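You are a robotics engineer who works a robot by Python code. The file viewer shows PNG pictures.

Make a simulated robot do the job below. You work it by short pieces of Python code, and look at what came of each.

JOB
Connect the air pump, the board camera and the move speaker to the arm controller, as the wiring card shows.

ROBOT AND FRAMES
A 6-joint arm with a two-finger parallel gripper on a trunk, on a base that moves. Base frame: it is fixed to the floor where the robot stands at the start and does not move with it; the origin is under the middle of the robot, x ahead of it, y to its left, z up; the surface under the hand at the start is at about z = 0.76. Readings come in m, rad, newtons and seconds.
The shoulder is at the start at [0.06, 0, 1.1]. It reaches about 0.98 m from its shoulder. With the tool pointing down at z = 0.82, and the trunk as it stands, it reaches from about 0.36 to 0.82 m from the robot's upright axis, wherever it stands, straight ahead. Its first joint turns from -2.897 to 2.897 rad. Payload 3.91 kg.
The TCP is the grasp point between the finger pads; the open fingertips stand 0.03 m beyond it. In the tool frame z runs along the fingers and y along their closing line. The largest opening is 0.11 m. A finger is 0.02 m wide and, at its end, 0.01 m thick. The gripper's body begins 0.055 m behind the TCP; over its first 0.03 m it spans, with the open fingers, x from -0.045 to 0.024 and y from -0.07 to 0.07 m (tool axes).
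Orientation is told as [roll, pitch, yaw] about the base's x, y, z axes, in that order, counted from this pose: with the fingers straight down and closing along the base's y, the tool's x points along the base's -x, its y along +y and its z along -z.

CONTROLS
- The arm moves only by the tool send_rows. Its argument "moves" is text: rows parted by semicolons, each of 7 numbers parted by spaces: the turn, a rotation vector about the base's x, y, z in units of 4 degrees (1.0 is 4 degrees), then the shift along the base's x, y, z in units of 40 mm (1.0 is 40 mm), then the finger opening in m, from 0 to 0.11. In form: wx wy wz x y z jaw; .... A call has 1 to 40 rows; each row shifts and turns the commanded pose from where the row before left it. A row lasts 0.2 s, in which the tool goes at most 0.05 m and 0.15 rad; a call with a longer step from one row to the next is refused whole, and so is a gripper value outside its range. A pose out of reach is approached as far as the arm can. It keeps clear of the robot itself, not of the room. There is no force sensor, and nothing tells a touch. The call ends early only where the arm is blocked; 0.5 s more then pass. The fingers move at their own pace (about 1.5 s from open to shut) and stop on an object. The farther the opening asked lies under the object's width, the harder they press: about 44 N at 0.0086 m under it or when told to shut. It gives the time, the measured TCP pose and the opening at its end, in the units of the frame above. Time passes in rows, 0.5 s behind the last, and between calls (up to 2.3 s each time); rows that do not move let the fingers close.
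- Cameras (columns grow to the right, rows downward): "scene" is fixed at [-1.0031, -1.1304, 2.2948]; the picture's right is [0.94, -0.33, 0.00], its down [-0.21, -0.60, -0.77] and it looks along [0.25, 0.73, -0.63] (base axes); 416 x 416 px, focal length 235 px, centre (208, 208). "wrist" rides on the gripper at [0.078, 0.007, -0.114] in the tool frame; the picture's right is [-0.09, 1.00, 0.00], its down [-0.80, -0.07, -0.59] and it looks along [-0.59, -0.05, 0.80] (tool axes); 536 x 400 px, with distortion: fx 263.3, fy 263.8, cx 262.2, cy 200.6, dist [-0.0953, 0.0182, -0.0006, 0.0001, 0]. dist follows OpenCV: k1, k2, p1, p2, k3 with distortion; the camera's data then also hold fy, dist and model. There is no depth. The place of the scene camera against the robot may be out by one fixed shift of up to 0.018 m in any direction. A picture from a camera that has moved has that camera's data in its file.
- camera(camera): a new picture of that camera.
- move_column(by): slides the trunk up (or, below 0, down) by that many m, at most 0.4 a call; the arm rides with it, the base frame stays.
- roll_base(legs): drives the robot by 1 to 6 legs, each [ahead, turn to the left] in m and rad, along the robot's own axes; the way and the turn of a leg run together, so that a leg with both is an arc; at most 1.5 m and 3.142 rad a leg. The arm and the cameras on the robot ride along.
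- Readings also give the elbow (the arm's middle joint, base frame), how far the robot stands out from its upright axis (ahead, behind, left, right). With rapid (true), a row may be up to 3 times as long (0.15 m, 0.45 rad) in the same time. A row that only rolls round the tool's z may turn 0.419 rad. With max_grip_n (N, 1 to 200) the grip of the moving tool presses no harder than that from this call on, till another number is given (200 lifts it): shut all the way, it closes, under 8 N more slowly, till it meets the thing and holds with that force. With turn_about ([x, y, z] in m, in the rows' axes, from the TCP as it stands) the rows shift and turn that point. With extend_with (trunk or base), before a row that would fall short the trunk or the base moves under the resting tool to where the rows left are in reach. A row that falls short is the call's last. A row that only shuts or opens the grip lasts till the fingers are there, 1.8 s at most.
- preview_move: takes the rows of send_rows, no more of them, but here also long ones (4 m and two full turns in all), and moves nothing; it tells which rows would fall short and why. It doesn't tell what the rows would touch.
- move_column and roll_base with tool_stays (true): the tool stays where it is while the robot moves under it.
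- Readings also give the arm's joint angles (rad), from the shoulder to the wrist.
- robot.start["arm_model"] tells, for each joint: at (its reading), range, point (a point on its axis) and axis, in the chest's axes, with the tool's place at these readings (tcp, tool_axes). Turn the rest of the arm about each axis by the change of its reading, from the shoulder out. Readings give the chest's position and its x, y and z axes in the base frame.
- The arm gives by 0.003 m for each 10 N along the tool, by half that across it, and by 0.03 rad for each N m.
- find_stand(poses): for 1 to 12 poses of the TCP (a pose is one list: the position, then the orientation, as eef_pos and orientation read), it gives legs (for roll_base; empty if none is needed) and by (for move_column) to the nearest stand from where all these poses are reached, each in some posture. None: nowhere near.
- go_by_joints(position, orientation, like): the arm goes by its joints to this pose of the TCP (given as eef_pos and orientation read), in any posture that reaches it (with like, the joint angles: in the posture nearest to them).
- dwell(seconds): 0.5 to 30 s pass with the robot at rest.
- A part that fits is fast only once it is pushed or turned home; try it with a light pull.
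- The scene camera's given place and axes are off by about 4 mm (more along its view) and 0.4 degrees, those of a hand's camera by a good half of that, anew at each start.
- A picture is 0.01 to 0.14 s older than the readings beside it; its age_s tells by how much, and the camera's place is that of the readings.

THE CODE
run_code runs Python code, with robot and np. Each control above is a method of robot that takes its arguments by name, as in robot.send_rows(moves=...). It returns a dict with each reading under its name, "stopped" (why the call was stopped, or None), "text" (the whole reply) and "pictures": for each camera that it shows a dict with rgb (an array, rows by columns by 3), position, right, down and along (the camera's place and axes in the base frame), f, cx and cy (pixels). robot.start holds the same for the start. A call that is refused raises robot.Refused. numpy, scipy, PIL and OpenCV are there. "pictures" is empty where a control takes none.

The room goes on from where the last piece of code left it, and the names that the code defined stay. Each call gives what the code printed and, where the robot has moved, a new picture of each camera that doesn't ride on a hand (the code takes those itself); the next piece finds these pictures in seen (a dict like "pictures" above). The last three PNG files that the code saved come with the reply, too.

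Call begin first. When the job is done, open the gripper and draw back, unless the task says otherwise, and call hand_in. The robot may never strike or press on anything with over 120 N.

Request:
begin()

```text
The code runs in /workdir/runs/start0.
time: 0.0
eef_pos: [0.3183, 0.2882, 1.1105]
orientation: [-0.001, 0.001, 0.001]
opening: 0.1097
joint angles: [-0.84, 0.059, 0.0, 2.119, 0.0, 0.963, 0.84]
elbow: [0.102, 0.0453, 1.4959]
trunk travel left (down, up): [-0.525, 0.085]
robot x, y, heading: [0.0024, -0.004, 0.001]
stands out: [0.376, 0.26, 0.358, 0.263]
chest position: [-0.0005, 0.0001, 1.099]
chest axes: [[1.0, 0.0, 0.0], [0.0, 1.0, -0.0001], [0.0, 0.0001, 1.0]]
at 0 s; pictures: scene
```

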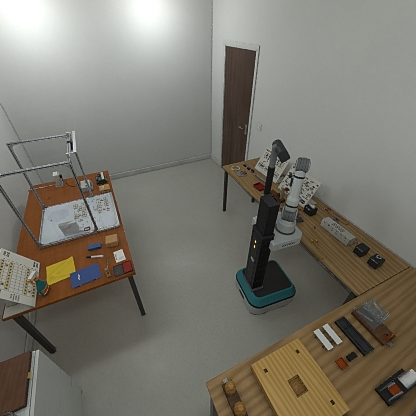

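```python
from PIL import Image
import cv2, os
print(robot.start.keys())
print(robot.start['arm_model'])
def save(p,name,scale=1,crop=None):
    im=p['rgb'] if isinstance(p,dict) else p
    if crop is not None:
        im=im[crop[1]:crop[3],crop[0]:crop[2]]
    im=Image.fromarray(np.ascontiguousarray(im))
    if scale!=1: im=im.resize((int(im.width*scale),int(im.height*scale)),Image.BICUBIC)
    im.save(name)
r=robot.camera(camera='wrist')
print(r['text'])
p=r['pictures']['wrist']
print({k:v for k,v in p.items() if k!='rgb'})
save(p,'w.png',2)
save(robot.start['pictures']['scene'],'s.png',5,(210,130,416,330))
```

```text
dict_keys(['stopped', 'text', 'time', 'eef_pos', 'orientation', 'opening', 'joint angles', 'elbow', 'trunk travel left (down, up)', 'robot x, y, heading', 'stands out', 'chest position', 'chest axes', 'pictures', 'arm_model'])
{'at': [-0.83968, 0.06004, 0.0, 2.119, 0.0, 0.96272, 0.83968], 'range': [[-2.86234, 2.86234], [-1.46608, 2.05949], [0.0, 0.0], [0.03491, 2.56563], [-2.86234, 2.86234], [-2.00713, 2.00713], [-3.00197, 3.00197]], 'point': [[0.06, 0.0, -0.1598], [0.06, -0.0001, 0.0002], [0.0648, 0.0053, 0.1199], [0.1012, 0.0459, 0.3972], [0.1805, 0.1343, 0.3606], [0.3183, 0.288, 0.2168], [0.3183, 0.288, 0.1468]], 'axis': [[0.0, 0.0001, -1.0], [-0.7445, 0.6677, 0.0], [0.0, 0.0, 0.0], [-0.7445, 0.6677, 0.0], [0.548, 0.611, -0.5713], [-0.7445, 0.6676, 0.0], [0.0, 0.0, -1.0]], 'slides': [False, False, False, False, False, False, False], 'tcp': [0.3183, 0.288, 0.0118], 'tool_axes': [[-1.0, -0.0001, 0.0], [-0.0001, 1.0, 0.0], [0.0, 0.0, -1.0]]}
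taken
{'position': array([0.2408, 0.2955, 1.2255]), 'right': array([8.89e-02, 9.96e-01, 1.00e-04]), 'down': array([ 0.8006, -0.0715,  0.595 ]), 'along': array([ 0.5926, -0.0529, -0.8037]), 'f': 263.3, 'cx': 262.2, 'cy': 200.6, 'fy': 263.8, 'dist': array([-0.0953,  0.0182, -0.0006,  0.0001,  0.    ]), 'model': 'radial', 'age_s': 0.036}
at 0 s; pictures: w.png, s.png
```

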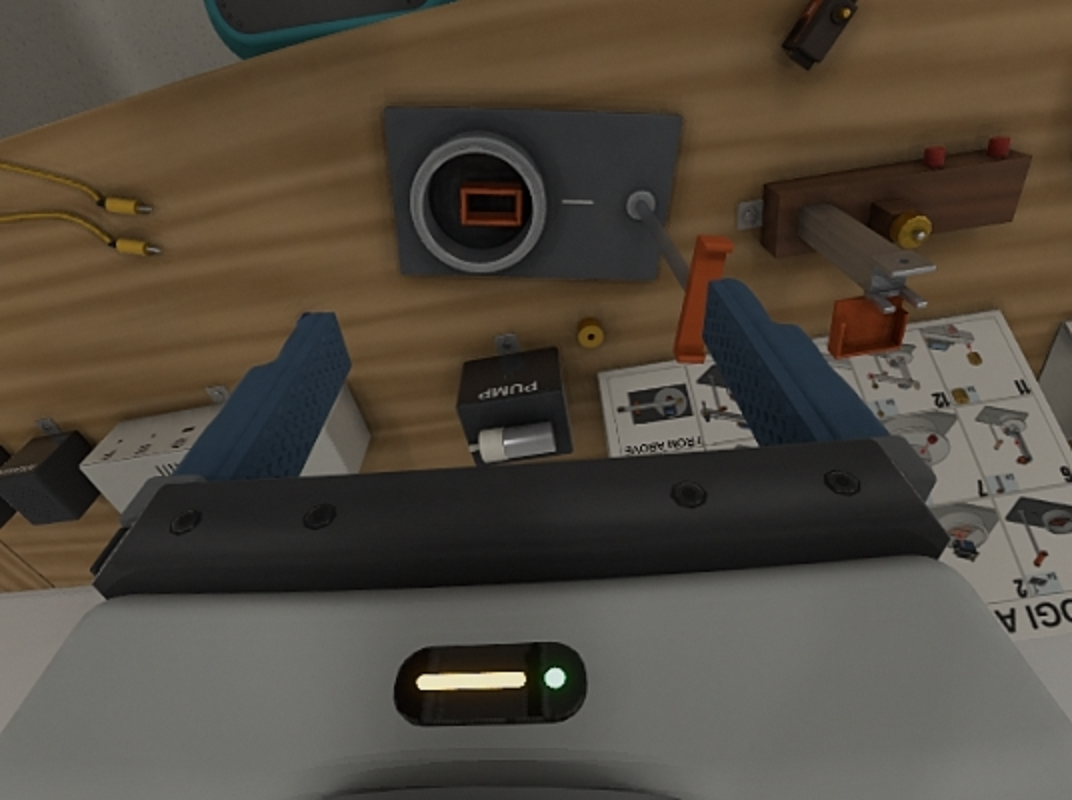

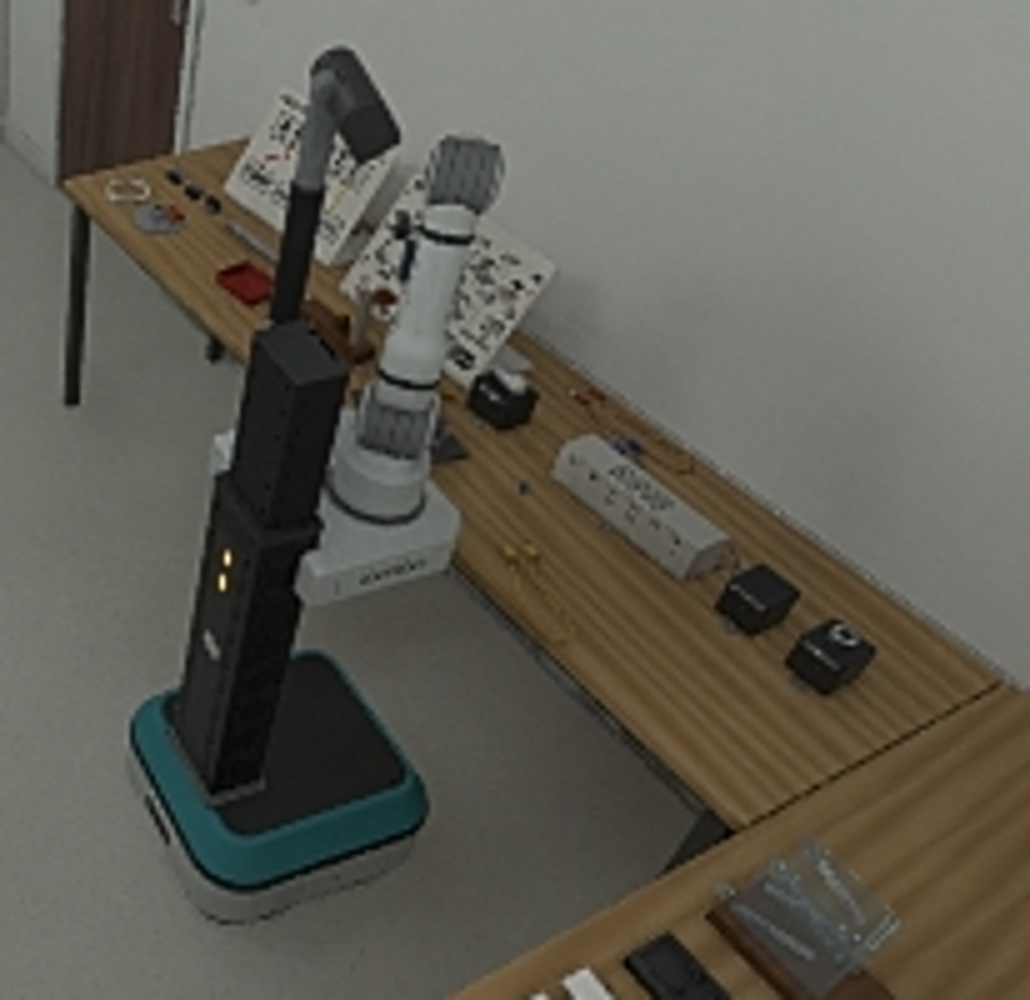

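```python
from scipy.spatial.transform import Rotation as Rot
R0=np.diag([-1.,1,-1])
def rpy2R(o): return Rot.from_euler('xyz',o).as_matrix()@R0
def R2rpy(R): return Rot.from_matrix(R@R0.T).as_euler('xyz')
def ray(p,u,v):
    if 'dist' in p:
        K=np.array([[p['f'],0,p['cx']],[0,p['fy'],p['cy']],[0,0,1]])
        x,y=cv2.undistortPointsIter(np.array([[[u,v]]],float),K,np.array(p['dist']),None,None,(3,50,1e-9))[0,0]
    else:
        x=(u-p['cx'])/p['f'];y=(v-p['cy'])/p['f']
    d=np.array(p['along'])+x*np.array(p['right'])+y*np.array(p['down'])
    return np.array(p['position']),d/np.linalg.norm(d)
def onz(p,u,v,z):
    o,d=ray(p,u,v); return o+d*(z-o[2])/d[2]
def proj(p,X):
    X=np.atleast_2d(np.array(X,float))-p['position']
    c=np.stack([X@p['right'],X@p['down'],X@p['along']],1)
    if 'dist' in p:
        K=np.array([[p['f'],0,p['cx']],[0,p['fy'],p['cy']],[0,0,1]])
        return cv2.projectPoints(c,np.zeros(3),np.zeros(3),K,np.array(p['dist']))[0][:,0]
    return c[:,:2]/c[:,2:]*p['f']+[p['cx'],p['cy']]
s=robot.start['pictures']['scene']
for n,(u,v,z) in dict(ctrlL=(565,460,.8),ctrlR=(705,555,.8),pump=(503,398,.8),b1=(757,598,.8),b2=(830,655,.8),yel=(520,552,.76),yelend=(570,640,.76),red=(590,395,.76),blue=(625,445,.76),dot=(523,487,.76),edge=(735,830,.76),back=(1000,685,.76),edge2=(65,185,.76)).items():
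    print(n,onz(s,210+u/5,130+v/5,z).round(3))
print(robot.start['text'])
```

```text
ctrlL [0.549 0.049 0.8  ]
ctrlR [ 0.611 -0.227  0.8  ]
pump [0.557 0.239 0.8  ]
b1 [ 0.618 -0.331  0.8  ]
b2 [ 0.632 -0.46   0.8  ]
yel [ 0.35 -0.09  0.76]
yelend [ 0.299 -0.279  0.76 ]
red [0.774 0.225 0.76 ]
blue [0.731 0.077 0.76 ]
dot [0.464 0.045 0.76 ]
edge [ 0.287 -0.632  0.76 ]
back [ 0.88  -0.575  0.76 ]
edge2 [0.079 1.386 0.76 ]
time: 0.0
eef_pos: [0.3183, 0.2882, 1.1105]
orientation: [-0.001, 0.001, 0.001]
opening: 0.1097
joint angles: [-0.84, 0.059, 0.0, 2.119, 0.0, 0.963, 0.84]
elbow: [0.102, 0.0453, 1.4959]
trunk travel left (down, up): [-0.525, 0.085]
robot x, y, heading: [0.0024, -0.004, 0.001]
stands out: [0.376, 0.26, 0.358, 0.263]
chest position: [-0.0005, 0.0001, 1.099]
chest axes: [[1.0, 0.0, 0.0], [0.0, 1.0, -0.0001], [0.0, 0.0001, 1.0]]
at 0 s; pictures: none, as the robot has not moved
```

```python
S={'pos':np.array(robot.start['eef_pos']),'R':rpy2R(robot.start['orientation']),'jaw':0.11}
def upd(r):
    S['last']=r
    S['mpos']=np.array(r['eef_pos']);S['mR']=rpy2R(r['orientation'])
def rows_to(p0,Ra,p1,Rb,jaw,step=0.035,astep=0.11):
    rv=Rot.from_matrix(Rb@Ra.T).as_rotvec(); d=np.array(p1)-p0
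    n=max(1,int(np.ceil(max(np.linalg.norm(d)/step,np.linalg.norm(rv)/astep)-1e-9)))
    row=list(rv/n/np.radians(4))+list(d/n/0.04)+[jaw]
    return [row]*n
def fmt(rows): return '; '.join(' '.join('%.5f'%x for x in r) for r in rows)
def brief(r):
    print('t %.1f pos %s rpy %s open %.4f stopped %s'%(r['time'],np.round(r['eef_pos'],4),np.round(r['orientation'],3),r['opening'],r['stopped']))
def goto(p=None,o=None,jaw=None,step=0.035,astep=0.11,R=None,quiet=False,**kw):
    p=S['pos'] if p is None else np.array(p,float)
    if R is None: R=S['R'] if o is None else rpy2R(o)
    jaw=S['jaw'] if jaw is None else jaw
    rows=rows_to(S['pos'],S['R'],p,R,jaw,step,astep)
    for i in range(0,len(rows),40):
        r=robot.send_rows(moves=fmt(rows[i:i+40]),**kw); upd(r)
        if r['stopped']: break
    S['jaw']=jaw
    if r['stopped']:
        print(r['text']); S['pos']=S['mpos'].copy();S['R']=S['mR'].copy()
    else:
        S['pos']=p.copy();S['R']=R.copy()
    if not quiet: brief(r)
    return r
P={}
def shot(name,scale=2,rot=True):
    r=robot.camera(camera='wrist'); p=r['pictures']['wrist']; P[name]=p
    im=p['rgb'][::-1,::-1] if rot else p['rgb']
    save(im,name+'.png',scale); return p
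r=goto([0.45,0.0,1.11],[0,0,0]); print(r['text'])
shot('a1')
r=goto([0.45,-0.28,1.11],[0,0,0])
shot('a2')
```

```text
t 2.5 pos [ 4.5040e-01 -1.0000e-04  1.1099e+00] rpy [0.001 0.001 0.001] open 0.1097 stopped None
time: 2.5
eef_pos: [0.4504, -0.0001, 1.1099]
orientation: [0.001, 0.001, 0.001]
opening: 0.1097
joint angles: [0.002, 0.07, 0.0, 2.112, 0.003, 0.962, -0.005]
elbow: [0.1268, 0.0001, 1.4962]
joints allow a turn about the tool's z of: [2.967, -2.967]
trunk travel left (down, up): [-0.525, 0.085]
robot x, y, heading: [0.0024, -0.004, 0.001]
stands out: [0.495, 0.26, 0.263, 0.263]
chest position: [-0.0006, 0.0002, 1.099]
chest axes: [[1.0, 0.0, 0.0001], [0.0, 1.0, -0.0002], [-0.0001, 0.0002, 1.0]]
t 4.6 pos [ 0.4508 -0.2788  1.1097] rpy [0.002 0.    0.001] open 0.1097 stopped None
at 5 s; pictures: scene, a1.png, a2.png
```

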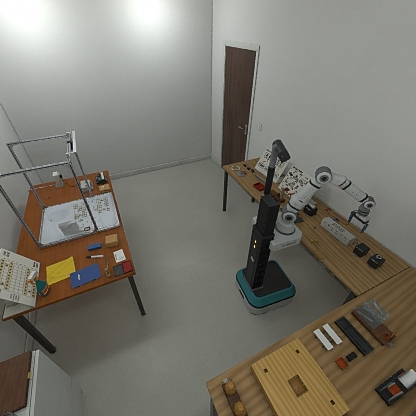

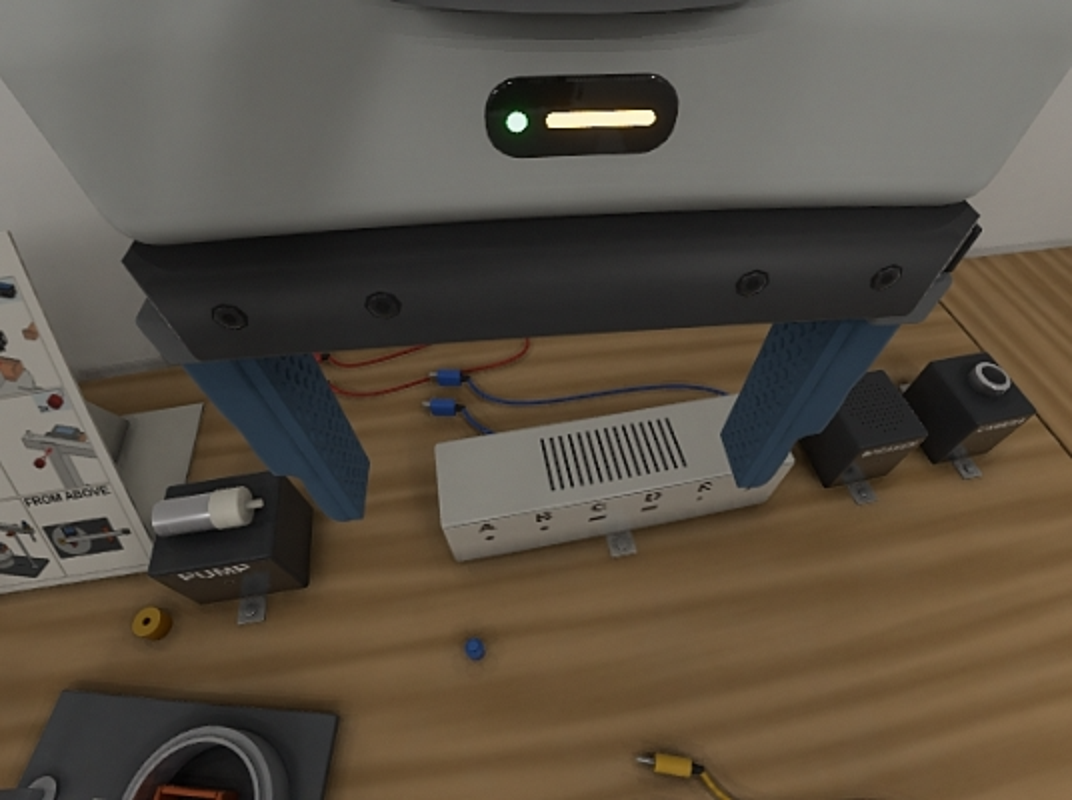

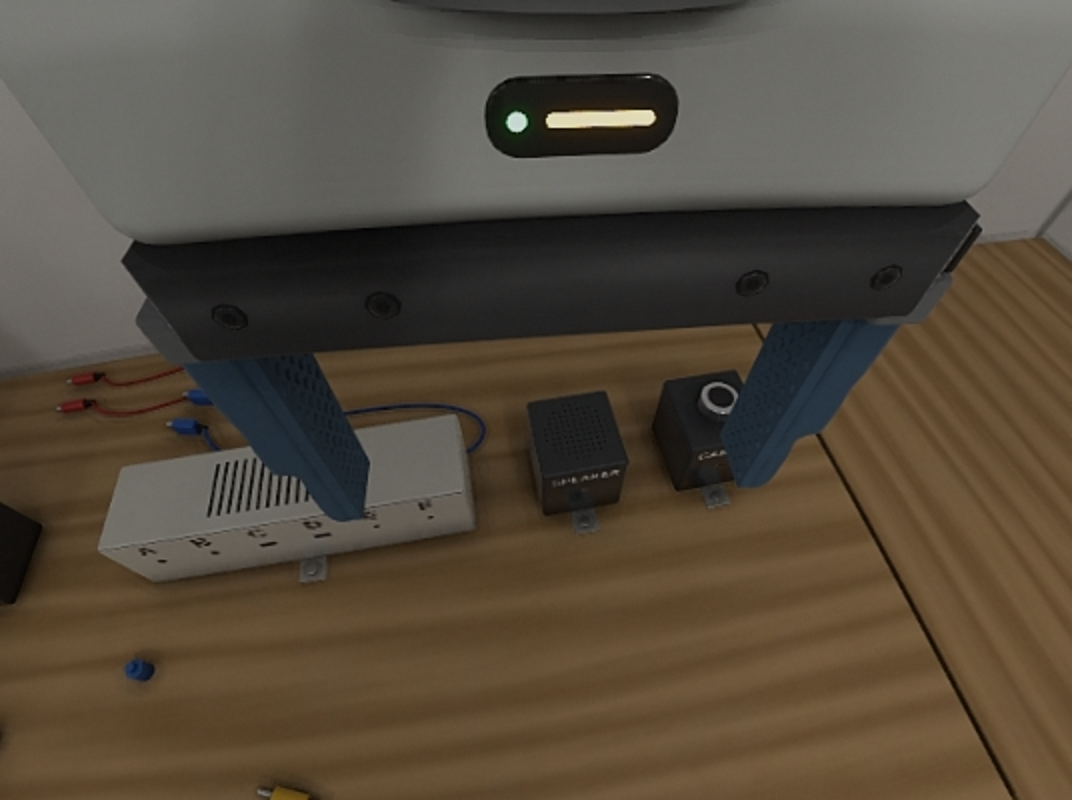

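```python
r=goto([0.62,-0.05,1.11],[0,0,0])
shot('a3')
r=goto([0.62,0.15,1.15],[0,0,0])
shot('a4')
r=goto([0.40,-0.2,1.15],[0,0.4,0])
shot('a5')
```

```text
t 6.8 pos [ 0.6205 -0.0478  1.1097] rpy [-0.001  0.002  0.001] open 0.1097 stopped None
t 8.5 pos [0.6213 0.1516 1.1516] rpy [-0.001  0.     0.001] open 0.1097 stopped None
t 11.4 pos [ 0.4    -0.1996  1.1498] rpy [ 0.     0.399 -0.006] open 0.1097 stopped None
at 11 s; pictures: scene, a3.png, a4.png, a5.png
```

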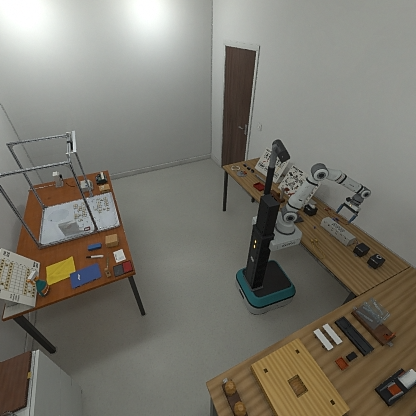

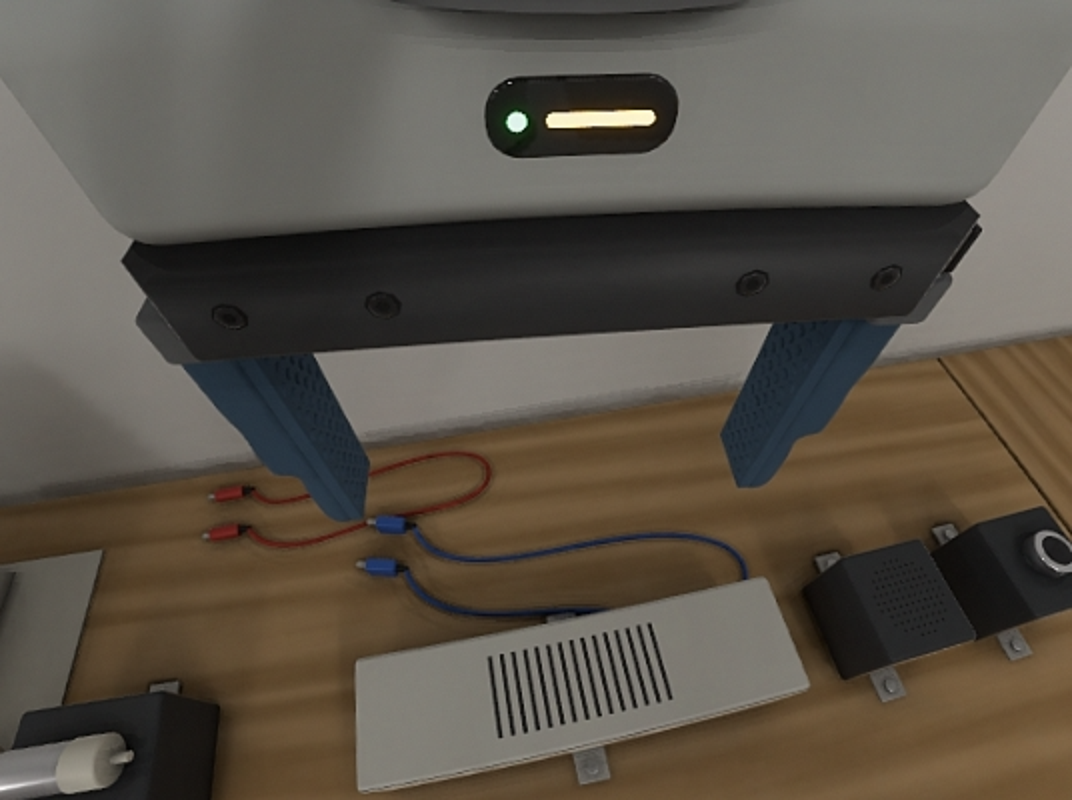

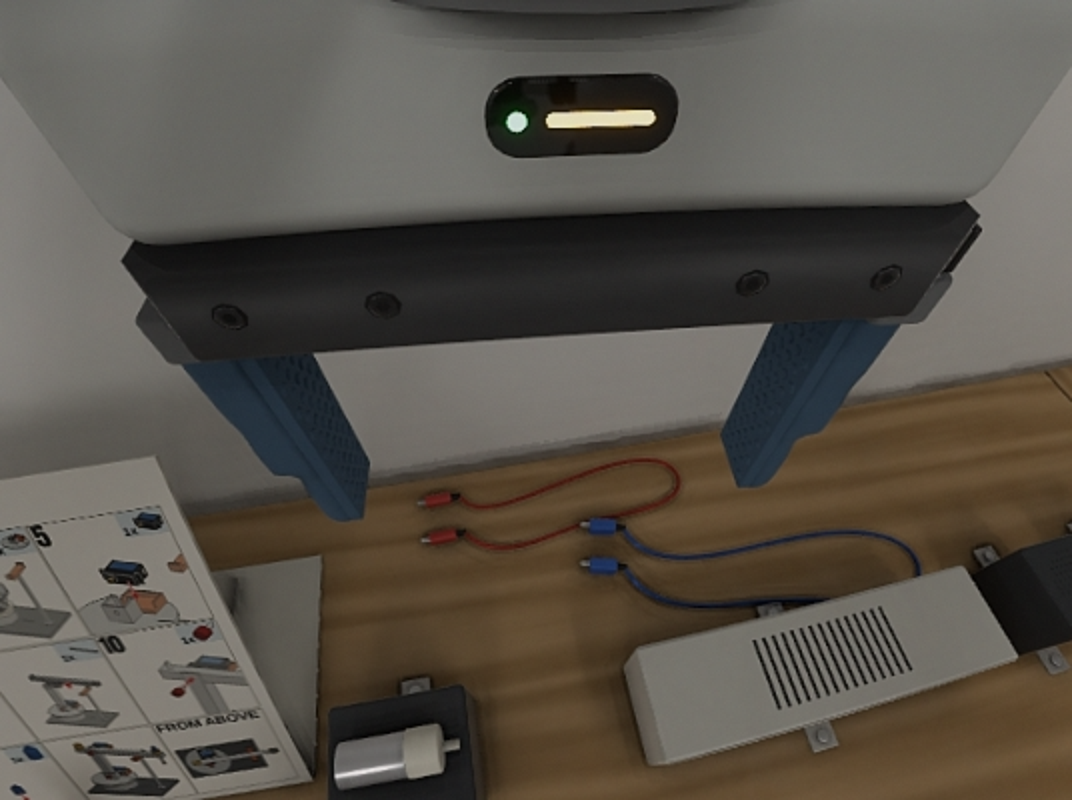

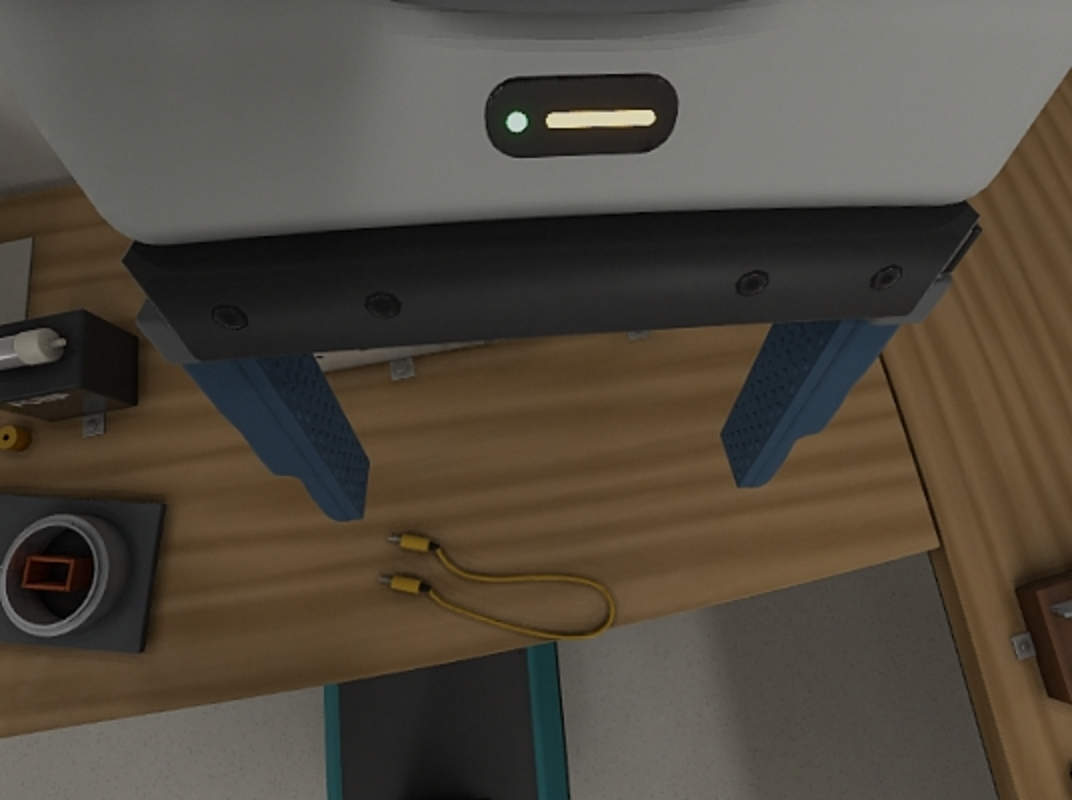

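```python
r=goto([0.45,0.1,1.22],[0,0,0])
r=goto([0.38,0.45,1.22],[0,-0.3,0.15])
shot('a6')
r=goto([0.33,0.72,1.22],[0,-0.3,0.4])
shot('a7')
```

```text
t 13.6 pos [0.4503 0.1008 1.22  ] rpy [-0.005 -0.003  0.001] open 0.1097 stopped None
t 16.3 pos [0.381  0.4511 1.2215] rpy [-0.002 -0.3    0.151] open 0.1097 stopped None
t 18.6 pos [0.3366 0.6939 1.222 ] rpy [ 0.001 -0.304  0.369] open 0.1097 stopped None
at 19 s; pictures: scene, a6.png, a7.png
```

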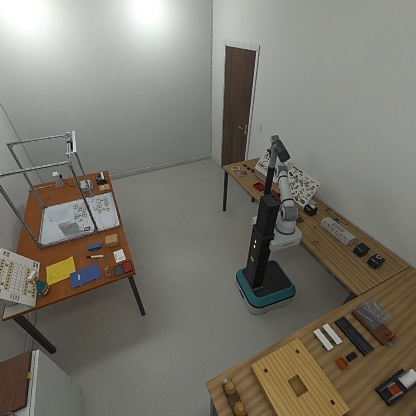

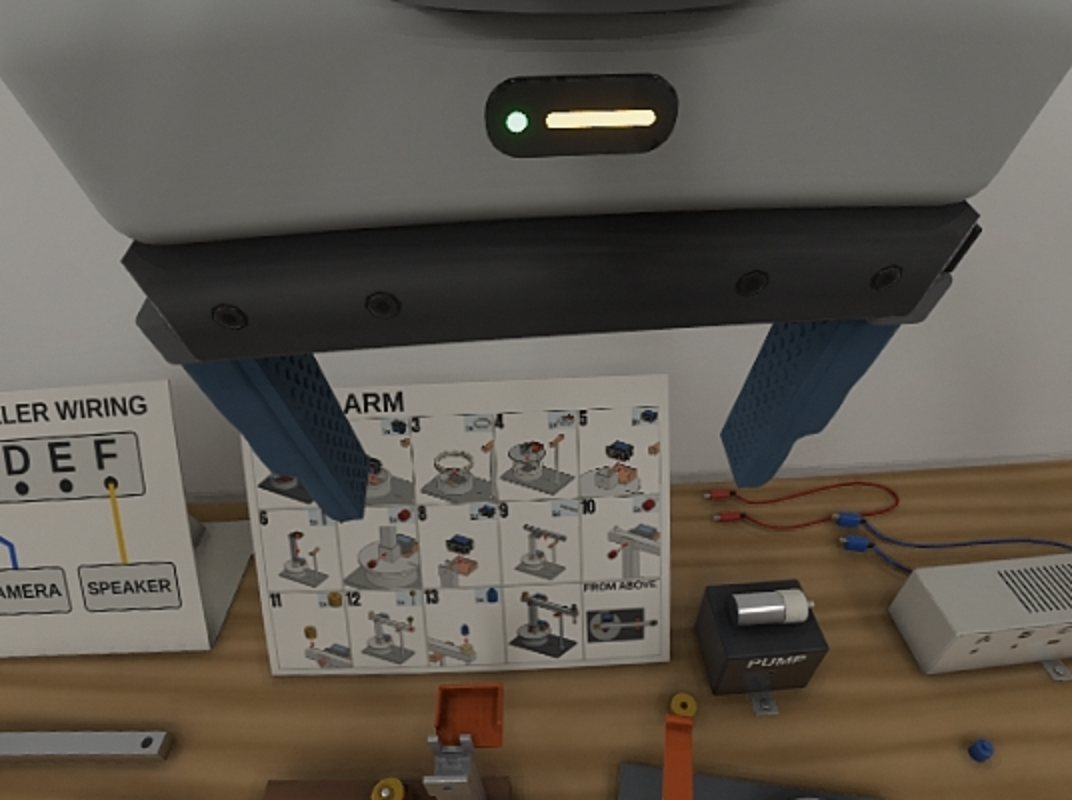

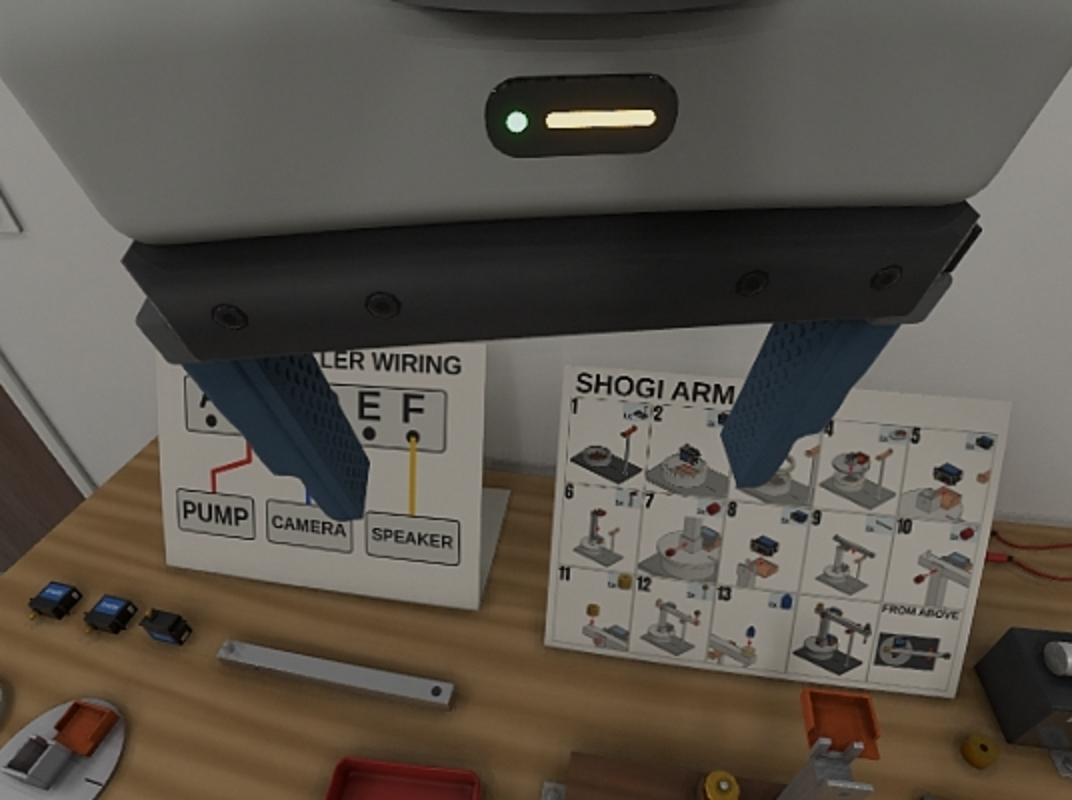

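```python
r=goto([0.33,0.72,1.2],[0,-0.55,0.85]); print(r['text'])
r=robot.dwell(seconds=0.5);brief(r)
shot('a8')
```

```text
t 20.1 pos [0.3368 0.6919 1.2   ] rpy [ 0.014 -0.552  0.817] open 0.1097 stopped None
time: 20.1
eef_pos: [0.3368, 0.6919, 1.2]
orientation: [0.014, -0.552, 0.817]
opening: 0.1097
joint angles: [-1.248, 0.656, 0.0, 1.066, -0.262, 0.92, 0.532]
elbow: [0.1476, 0.2599, 1.3941]
joints allow a turn about the tool's z of: [2.443, -3.491]
trunk travel left (down, up): [-0.525, 0.085]
robot x, y, heading: [0.0024, -0.004, 0.001]
stands out: [0.4, 0.26, 0.755, 0.263]
chest position: [-0.0004, 0.0001, 1.0991]
chest axes: [[1.0, 0.0, -0.0001], [0.0, 1.0, -0.0001], [0.0001, 0.0001, 1.0]]
t 20.6 pos [0.3359 0.6931 1.199 ] rpy [ 0.014 -0.55   0.82 ] open 0.1097 stopped None
at 21 s; pictures: scene, a8.png
```

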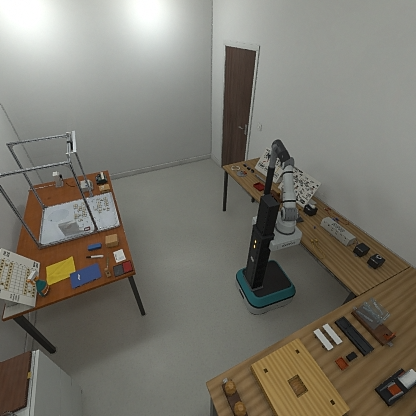

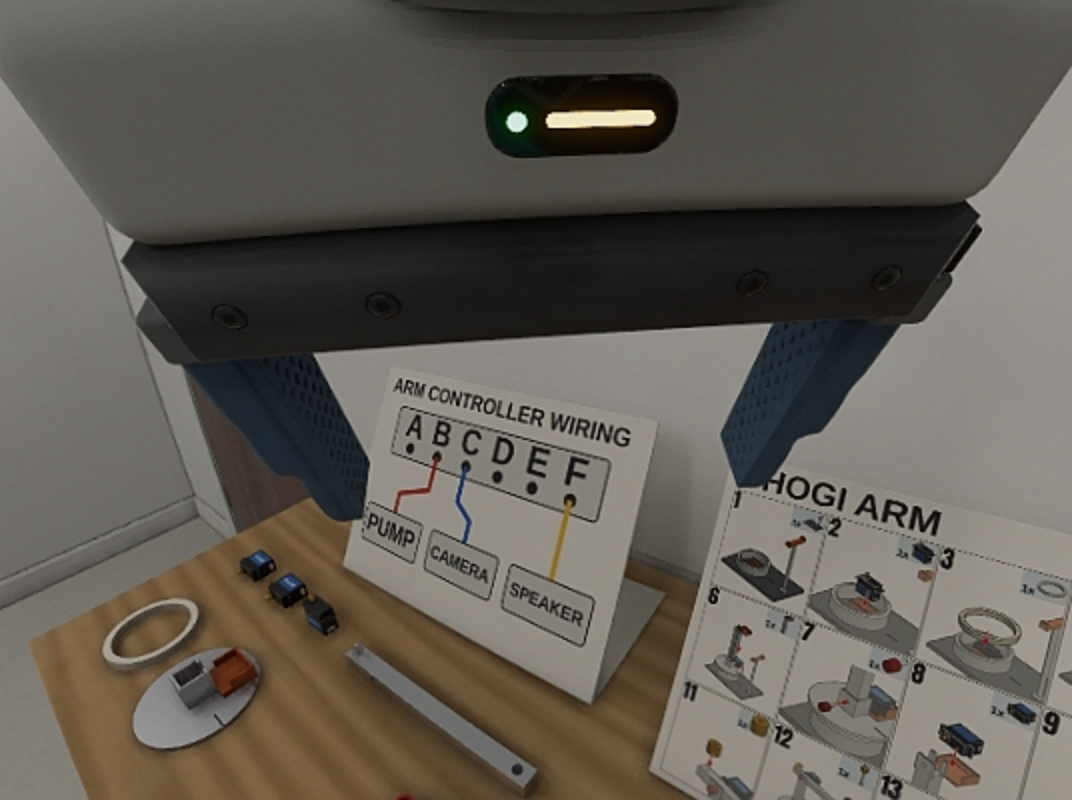

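```python
np.set_printoptions(suppress=True,precision=4,linewidth=160)
def sync():
    r=robot.dwell(seconds=0.5);upd(r);S['pos']=S['mpos'].copy();S['R']=S['mR'].copy()
sync()
r=goto([0.42,0.3,1.22],[0,-0.3,0.15]); print(r['text'])
r=goto([0.45,0.0,1.15],[0,-0.3,0.15])
r=robot.dwell(seconds=1);brief(r)
r=goto([0.47,-0.05,0.95],[0,-0.5,0.15]); print(r['text'])
shot('b1')
```

```text
t 24.0 pos [0.4189 0.3    1.221 ] rpy [-0.005 -0.298  0.152] open 0.1097 stopped None
time: 24.0
eef_pos: [0.4189, 0.3, 1.221]
orientation: [-0.005, -0.298, 0.152]
opening: 0.1097
joint angles: [-0.77, 0.042, 0.0, 1.848, -0.202, 1.016, 0.705]
elbow: [0.0963, 0.0364, 1.4966]
joints allow a turn about the tool's z of: [2.269, -3.665]
trunk travel left (down, up): [-0.525, 0.085]
robot x, y, heading: [0.0024, -0.004, 0.001]
stands out: [0.447, 0.26, 0.371, 0.263]
chest position: [-0.0003, 0.0004, 1.099]
chest axes: [[1.0, 0.0, -0.0002], [0.0, 1.0, -0.0004], [0.0002, 0.0004, 1.0]]
t 26.3 pos [ 0.45   -0.0011  1.1517] rpy [-0.003 -0.299  0.154] open 0.1097 stopped None
t 27.3 pos [ 0.4503 -0.0009  1.1516] rpy [-0.005 -0.299  0.154] open 0.1097 stopped None
t 29.6 pos [ 0.4698 -0.0513  0.9515] rpy [ 0.004 -0.501  0.148] open 0.1097 stopped None
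time: 29.6
eef_pos: [0.4698, -0.0513, 0.9515]
orientation: [0.004, -0.501, 0.148]
opening: 0.1097
joint angles: [0.209, 0.319, 0.0, 2.487, 2.234, 0.22, -2.564]
elbow: [0.2172, -0.0329, 1.4691]
joints allow a turn about the tool's z of: [5.585, -0.349]
trunk travel left (down, up): [-0.525, 0.085]
robot x, y, heading: [0.0024, -0.004, 0.001]
stands out: [0.501, 0.26, 0.263, 0.263]
chest position: [-0.0006, 0.0001, 1.0991]
chest axes: [[1.0, 0.0, 0.0001], [0.0, 1.0, -0.0001], [-0.0001, 0.0001, 1.0]]
at 30 s; pictures: scene, b1.png
```

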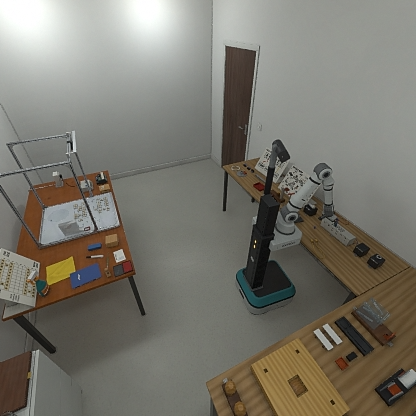

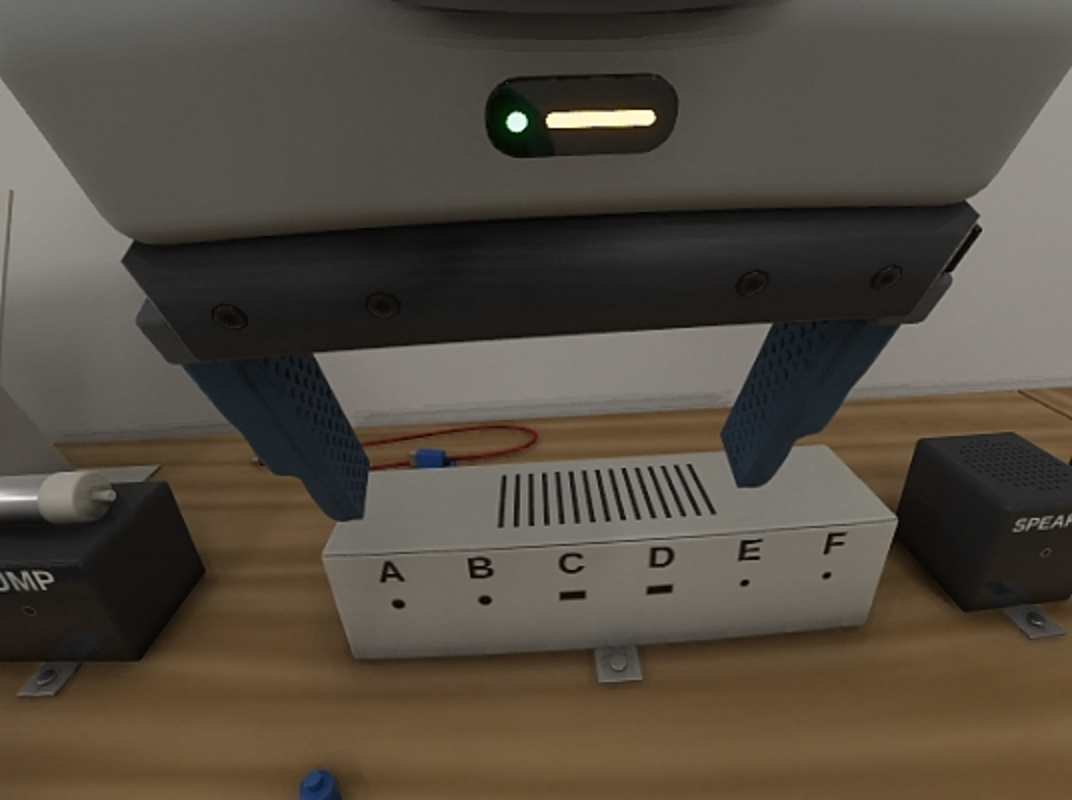

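```python
print(S['last']['joint angles'], S['last']['eef_pos'])
r=goto([0.45,0.0,1.15],[0,-0.3,0.15],step=0.02); print(r['joint angles'])
r=goto([0.50,-0.05,1.05],[0,0,0.15]); print(r['joint angles'])
```

```text
[0.209, 0.319, 0.0, 2.487, 2.234, 0.22, -2.564] [0.4698, -0.0513, 0.9515]
t 32.3 pos [ 0.449  -0.0025  1.1519] rpy [ 0.    -0.301  0.149] open 0.1097 stopped None
[0.033, -0.119, 0.0, 2.217, 0.079, 0.749, -0.23]
t 33.6 pos [ 0.5003 -0.0528  1.0496] rpy [-0.003 -0.001  0.149] open 0.1097 stopped None
[0.117, 0.267, 0.0, 2.035, -0.003, 0.836, -0.265]
at 34 s; pictures: scene
```

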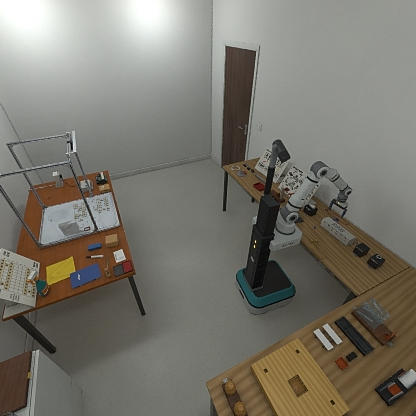

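```python
AM=robot.start['arm_model']
def fk(q,chest=None):
    T=np.eye(4)
    for i in range(7):
        a=np.array(AM['axis'][i],float)
        if np.linalg.norm(a)<.5: continue
        a/=np.linalg.norm(a); pt=np.array(AM['point'][i])
        R=Rot.from_rotvec(a*(q[i]-AM['at'][i])).as_matrix()
        M=np.eye(4);M[:3,:3]=R;M[:3,3]=pt-R@pt; T=T@M
    c=np.array(S['last']['chest position']) if chest is None else np.array(chest)
    return T[:3,:3]@np.array(AM['tcp'])+T[:3,3]+c, T[:3,:3]@np.array(AM['tool_axes']).T
from scipy.optimize import least_squares
def ik(p,R,q0=None,chest=None):
    q0=np.array(S['last']['joint angles'] if q0 is None else q0,float)
    idx=[0,1,3,4,5,6]
    def f(x):
        q=q0.copy();q[idx]=x;pp,RR=fk(q,chest)
        return np.r_[pp-p,0.3*Rot.from_matrix(RR@R.T).as_rotvec()]
    s=least_squares(f,q0[idx]);q=q0.copy();q[idx]=s.x;return q,np.linalg.norm(s.fun)
for i in range(4):
    r=robot.send_rows(moves='0 0 0 0 0 0 0.11');upd(r);brief(r);print(r['joint angles'],fk(r['joint angles'])[0])
for i in range(6):
    r=robot.send_rows(moves='0 0 0 0 %f 0 0.11'%(0.025));upd(r);brief(r);print(r['joint angles'],fk(r['joint angles'])[0])
for p in ([0.5,0,0.83],[0.5,0.23,0.83],[0.56,-0.46,0.83],[0.35,-0.09,0.79],[0.78,0.22,0.79]):
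    for pit in (0,-0.3): print(p,pit,ik(np.array(p),rpy2R([0,pit,0.15])))
```

```text
t 33.9 pos [ 0.5007 -0.0528  1.0496] rpy [-0.005 -0.003  0.149] open 0.1097 stopped None
[0.115, 0.267, 0.0, 2.037, -0.005, 0.834, -0.264] [ 0.4998 -0.0516  1.0505]
t 34.1 pos [ 0.5004 -0.0528  1.0499] rpy [-0.005 -0.003  0.149] open 0.1097 stopped None
[0.115, 0.265, 0.0, 2.037, -0.005, 0.834, -0.264] [ 0.4997 -0.0516  1.0514]
t 34.4 pos [ 0.5003 -0.0527  1.0499] rpy [-0.005 -0.003  0.149] open 0.1097 stopped None
[0.115, 0.265, 0.0, 2.037, -0.005, 0.834, -0.264] [ 0.4996 -0.0516  1.0514]
t 34.7 pos [ 0.5003 -0.0527  1.0499] rpy [-0.005 -0.003  0.149] open 0.1097 stopped None
[0.115, 0.265, 0.0, 2.037, -0.005, 0.834, -0.264] [ 0.4996 -0.0516  1.0514]
t 35.3 pos [ 0.5003 -0.0503  1.051 ] rpy [-0.005 -0.003  0.149] open 0.1097 stopped None
[0.113, 0.265, 0.0, 2.039, -0.005, 0.833, -0.26] [ 0.499  -0.0505  1.0508]
t 35.7 pos [ 0.5004 -0.049   1.0535] rpy [-0.005 -0.003  0.149] open 0.1097 stopped None
[0.11, 0.264, 0.0, 2.037, -0.005, 0.834, -0.257] [ 0.4999 -0.0493  1.0518]
t 36.2 pos [ 0.4989 -0.0478  1.0527] rpy [-0.005 -0.003  0.149] open 0.1097 stopped None
[0.108, 0.264, 0.0, 2.039, -0.005, 0.834, -0.255] [ 0.4991 -0.0483  1.0512]
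t 36.7 pos [ 0.4997 -0.0467  1.052 ] rpy [-0.005 -0.003  0.149] open 0.1097 stopped None
[0.106, 0.264, 0.0, 2.039, -0.005, 0.834, -0.253] [ 0.4992 -0.0474  1.0512]
t 37.2 pos [ 0.5001 -0.0464  1.052 ] rpy [-0.005 -0.003  0.149] open 0.1097 stopped None
[0.103, 0.264, 0.0, 2.04, -0.005, 0.833, -0.25] [ 0.4991 -0.0461  1.0509]
t 37.7 pos [ 0.4996 -0.0445  1.053 ] rpy [-0.005 -0.003  0.149] open 0.1097 stopped None
[0.101, 0.264, 0.0, 2.039, -0.005, 0.834, -0.248] [ 0.4995 -0.0452  1.0512]
[0.5, 0, 0.83] 0 (array([ 0.0003,  0.7174,  0.    ,  2.1137, -0.0003,  0.3106, -0.1499]), np.float64(2.4304489828815136e-10))
[0.5, 0, 0.83] -0.3 (array([ 0.024 ,  0.6864,  0.    ,  2.2904, -0.3731, -0.1405,  0.2034]), np.float64(1.8785168949109914e-14))
[0.5, 0.23, 0.83] 0 (array([-0.4811,  0.7832,  0.    ,  1.9306, -0.0001,  0.4279,  0.3313]), np.float64(5.721512744016486e-15))
[0.5, 0.23, 0.83] -0.3 (array([-0.5258,  0.7392,  0.    ,  2.111 ,  1.6752, -0.1093, -1.3154]), np.float64(5.8894596505268454e-12))
[0.56, -0.46, 0.83] 0 (array([ 0.7435,  1.1014,  0.    ,  1.1755, -0.    ,  0.8647, -0.8934]), np.float64(1.1081639550929496e-14))
[0.56, -0.46, 0.83] -0.3 (array([ 0.817 ,  1.0361,  0.    ,  1.3541,  0.4306,  0.6221, -1.3026]), np.float64(3.6141078439954185e-13))
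[0.35, -0.09, 0.79] 0 (array([ 0.3009,  0.7474,  0.    ,  2.4839,  0.001 , -0.0896, -0.4518]), np.float64(6.735523515463918e-09))
[0.35, -0.09, 0.79] -0.3 (array([ 0.4061,  0.7935,  0.    ,  2.6136, -0.3063, -0.5433, -0.2715]), np.float64(4.790133267784263e-09))
[0.78, 0.22, 0.79] 0 (array([-0.2962,  1.4361,  0.    ,  0.5662, -0.    ,  1.1394,  0.1463]), np.float64(6.348982996818522e-14))
[0.78, 0.22, 0.79] -0.3 (array([-0.309 ,  1.2241,  0.    ,  1.0605, -0.088 ,  0.5624,  0.2266]), np.float64(1.3671836955767274e-12))
at 38 s; pictures: scene
```

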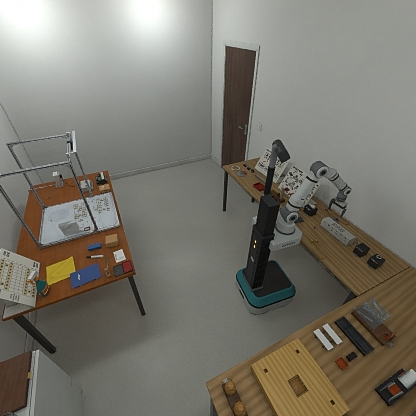

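```python
s=seen['scene']
save(s,'s.png',8,(230,190,350,310))
for z in (0.94,0.90,0.86):
  print(z,[onz(s,210+u/5,130+v/5,z).round(3) for u,v in [(300,562),(460,515),(305,608),(455,562),(215,435)]])
def rp(name,u,v,sc=2):  # from rotated, scaled picture to raw pixel
    return 535-((u+0.5)/sc-0.5),399-((v+0.5)/sc-0.5)
def oz(name,u,v,z,sc=2): return onz(P[name],*rp(name,u,v,sc),z)
print(oz('a5',0,737,.76),oz('a5',330,683,.76),oz('a5',560,640,.76),oz('a5',935,548,.76))
def tri(obs):
    A=np.zeros((3,3));b=np.zeros(3);L=[]
    for n,u,v in obs:
        o,d=ray(P[n],*rp(n,u,v));M=np.eye(3)-np.outer(d,d);A+=M;b+=M@o;L.append((o,M))
    X=np.linalg.solve(A,b);return X,[round(np.linalg.norm(M@(X-o)),4) for o,M in L]
print('A',tri([('a1',490,538),('a2',162,561),('b1',398,603),('a6',975,651)]))
print('F',tri([('a2',431,517),('b1',827,575)]))
print('top FL',tri([('a1',441,523),('a2',99,549),('b1',323,555),('a3',359,791)]))
print('bot FL',tri([('a1',457,561),('a2',155,582),('b1',355,658)]))
print('blue piece',tri([('a1',475,648),('a2',139,669),('a6',982,750)]))
print('red1',tri([('a3',228,493),('a4',437,499),('a2',84,379)]),'red2',tri([('a3',224,532),('a4',439,537),('a2',73,406)]))
print('blue1',tri([('a3',391,525),('a4',602,526),('a1',449,377)]),'blue2',tri([('a3',381,567),('a4',603,566),('a1',443,407)]))
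print('wall',oz('a4',400,475,.76),oz('a4',1000,378,.76))
```

```text
0.94 [array([-0.144, -0.118,  0.94 ]), array([ 0.153, -0.113,  0.94 ]), array([-0.185, -0.201,  0.94 ]), array([ 0.083, -0.197,  0.94 ]), array([-0.129,  0.191,  0.94 ])]
0.9 [array([-0.118, -0.088,  0.9  ]), array([ 0.187, -0.083,  0.9  ]), array([-0.16 , -0.173,  0.9  ]), array([ 0.115, -0.169,  0.9  ]), array([-0.103,  0.23 ,  0.9  ])]
0.86 [array([-0.093, -0.058,  0.86 ]), array([ 0.222, -0.053,  0.86 ]), array([-0.136, -0.146,  0.86 ]), array([ 0.147, -0.141,  0.86 ]), array([-0.078,  0.269,  0.86 ])]
[0.2084 0.3262 0.76  ] [0.2419 0.0027 0.76  ] [ 0.2635 -0.2146  0.76  ] [ 0.306  -0.6129  0.76  ]
A (array([0.5391, 0.04  , 0.8061]), [np.float64(0.0005), np.float64(0.0021), np.float64(0.0023), np.float64(0.0016)])
F (array([ 0.5616, -0.1886,  0.8077]), [np.float64(0.0007), np.float64(0.0007)])
top FL (array([0.5379, 0.0733, 0.8395]), [np.float64(0.0029), np.float64(0.0016), np.float64(0.0029), np.float64(0.0017)])
bot FL (array([0.5358, 0.0725, 0.7639]), [np.float64(0.0009), np.float64(0.0016), np.float64(0.0023)])
blue piece (array([0.4603, 0.0587, 0.7718]), [np.float64(0.0012), np.float64(0.0009), np.float64(0.0013)])
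red1 (array([0.786 , 0.2481, 0.7701]), [np.float64(0.0004), np.float64(0.0017), np.float64(0.0016)]) red2 (array([0.7462, 0.2445, 0.7681]), [np.float64(0.0018), np.float64(0.001), np.float64(0.0014)])
blue1 (array([0.7423, 0.0828, 0.7709]), [np.float64(0.0012), np.float64(0.0012), np.float64(0.0001)]) blue2 (array([0.7022, 0.0882, 0.7715]), [np.float64(0.0004), np.float64(0.0009), np.float64(0.0005)])
wall [0.8247 0.2909 0.76  ] [ 0.8946 -0.4795  0.76  ]
at 38 s; pictures: s.png
```

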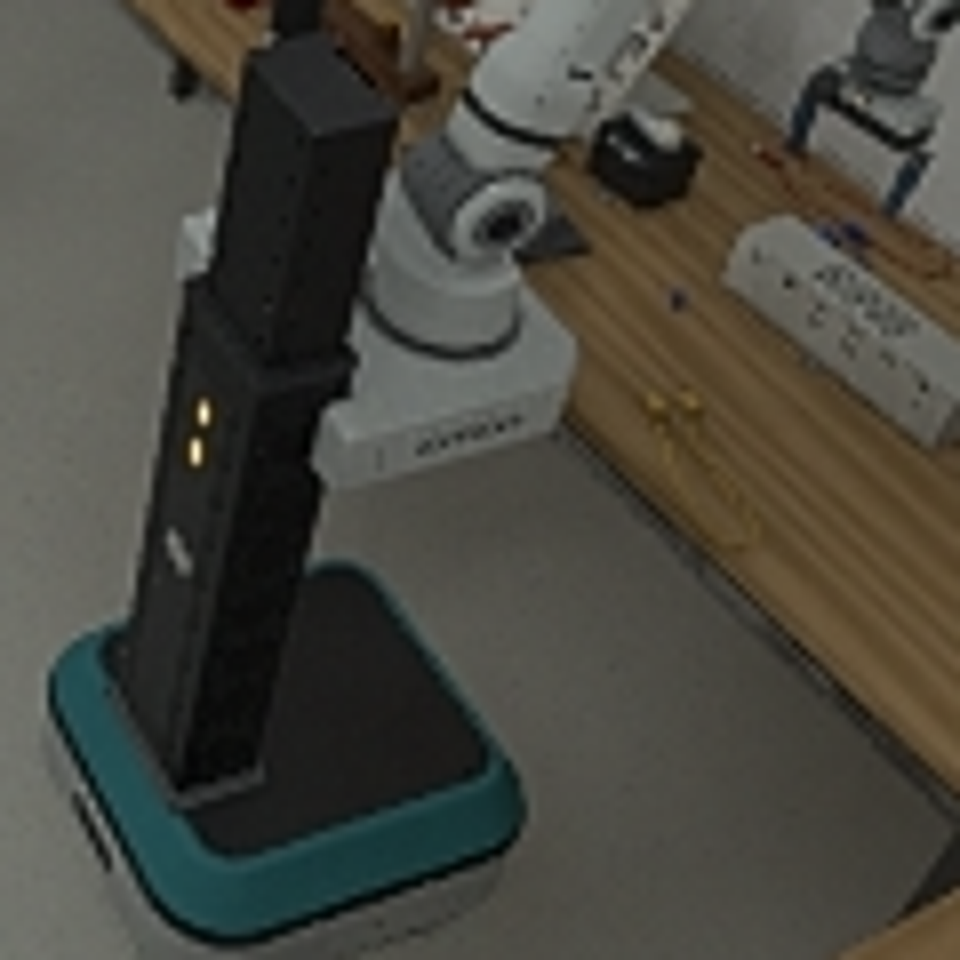

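```python
for cz in (1.0,0.92,0.85):
  print(cz)
  for p in ([0.5,0,0.83],[0.5,0.23,0.83],[0.56,-0.46,0.83],[0.35,-0.09,0.79],[0.78,0.22,0.79],[0.45,0,1.1]):
    print(p,ik(np.array(p),rpy2R([0,0,0.1]),chest=[0,0,cz])[0])
r=robot.move_column(by=-0.10,tool_stays=True);upd(r);print(r['text'])
```

```text
1.0
[0.5, 0, 0.83] [ 0.      0.4886  0.      2.1253 -0.0001  0.5278 -0.0998]
[0.5, 0.23, 0.83] [-0.4816  0.5798  0.      1.9415 -0.0001  0.6204  0.3818]
[0.56, -0.46, 0.83] [ 0.7438  0.9496  0.      1.1892 -0.      1.0029 -0.8437]
[0.35, -0.09, 0.79] [ 0.3009  0.4152  0.      2.5342 -0.0004  0.1923 -0.4004]
[0.78, 0.22, 0.79] [-0.2965  1.2605  0.      0.6601 -0.      1.2211  0.1966]
[0.45, 0, 1.1] [-0.     -0.0178  0.      1.9508 -0.      1.2087 -0.0999]
0.92
[0.5, 0, 0.83] [ 0.      0.3311  0.      2.0829 -0.0001  0.7277 -0.0999]
[0.5, 0.23, 0.83] [-0.4816  0.441   0.      1.901  -0.      0.7998  0.3818]
[0.56, -0.46, 0.83] [ 0.7438  0.8565  0.      1.1406  0.      1.1446 -0.8437]
[0.35, -0.09, 0.79] [ 0.3009  0.1663  0.      2.5086 -0.0001  0.4668 -0.4007]
[0.78, 0.22, 0.79] [-0.2965  1.1755  0.      0.6165 -0.      1.3497  0.1966]
[0.45, 0, 1.1] [-0.     -0.0481  0.      1.7651 -0.      1.4247 -0.0999]
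0.85
[0.5, 0, 0.83] [ 0.      0.2213  0.      2.0098 -0.      0.9105 -0.0999]
[0.5, 0.23, 0.83] [-0.4816  0.3442  0.      1.8304 -0.      0.9671  0.3818]
[0.56, -0.46, 0.83] [ 0.7438  0.801   0.      1.0509  0.      1.2897 -0.8437]
[0.35, -0.09, 0.79] [ 0.3009 -0.0107  0.      2.4409 -0.0001  0.7115 -0.4008]
[0.78, 0.22, 0.79] [-0.2965  1.1577  0.      0.4639  0.      1.52    0.1966]
[0.45, 0, 1.1] [-0.     -0.0394  0.      1.5671  0.      1.6139 -0.0999]
time: 39.8
eef_pos: [0.4994, -0.0442, 1.0535]
orientation: [-0.005, -0.003, 0.149]
opening: 0.1097
joint angles: [0.099, 0.141, 0.0, 1.897, -0.003, 1.098, -0.248]
elbow: [0.1519, -0.0085, 1.3894]
trunk travel left (down, up): [-0.425, 0.185]
robot x, y, heading: [0.0024, -0.004, 0.001]
stands out: [0.546, 0.26, 0.263, 0.263]
chest position: [-0.0002, 0.0009, 1.0012]
chest axes: [[1.0, 0.0, -0.0001], [0.0, 1.0, 0.0], [0.0001, 0.0, 1.0]]
at 40 s; pictures: scene
```

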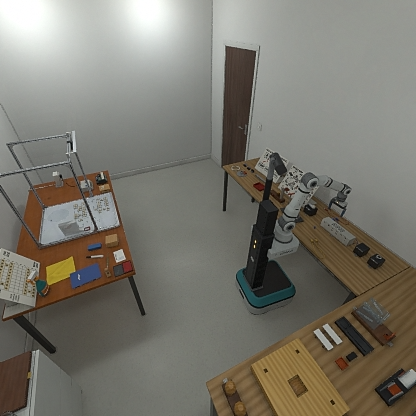

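```python
S['pos']=np.array([0.5,-0.044,1.05])
r=goto([0.40,0.0,1.12],[0,0.55,0.0]); print(r['joint angles'])
shot('b2')
```

```text
t 41.5 pos [ 0.3986 -0.001   1.1243] rpy [-0.007  0.543 -0.003] open 0.1097 stopped None
[0.0, 0.119, 0.0, 1.81, -0.005, 1.758, 0.002]
at 41 s; pictures: scene, b2.png
```

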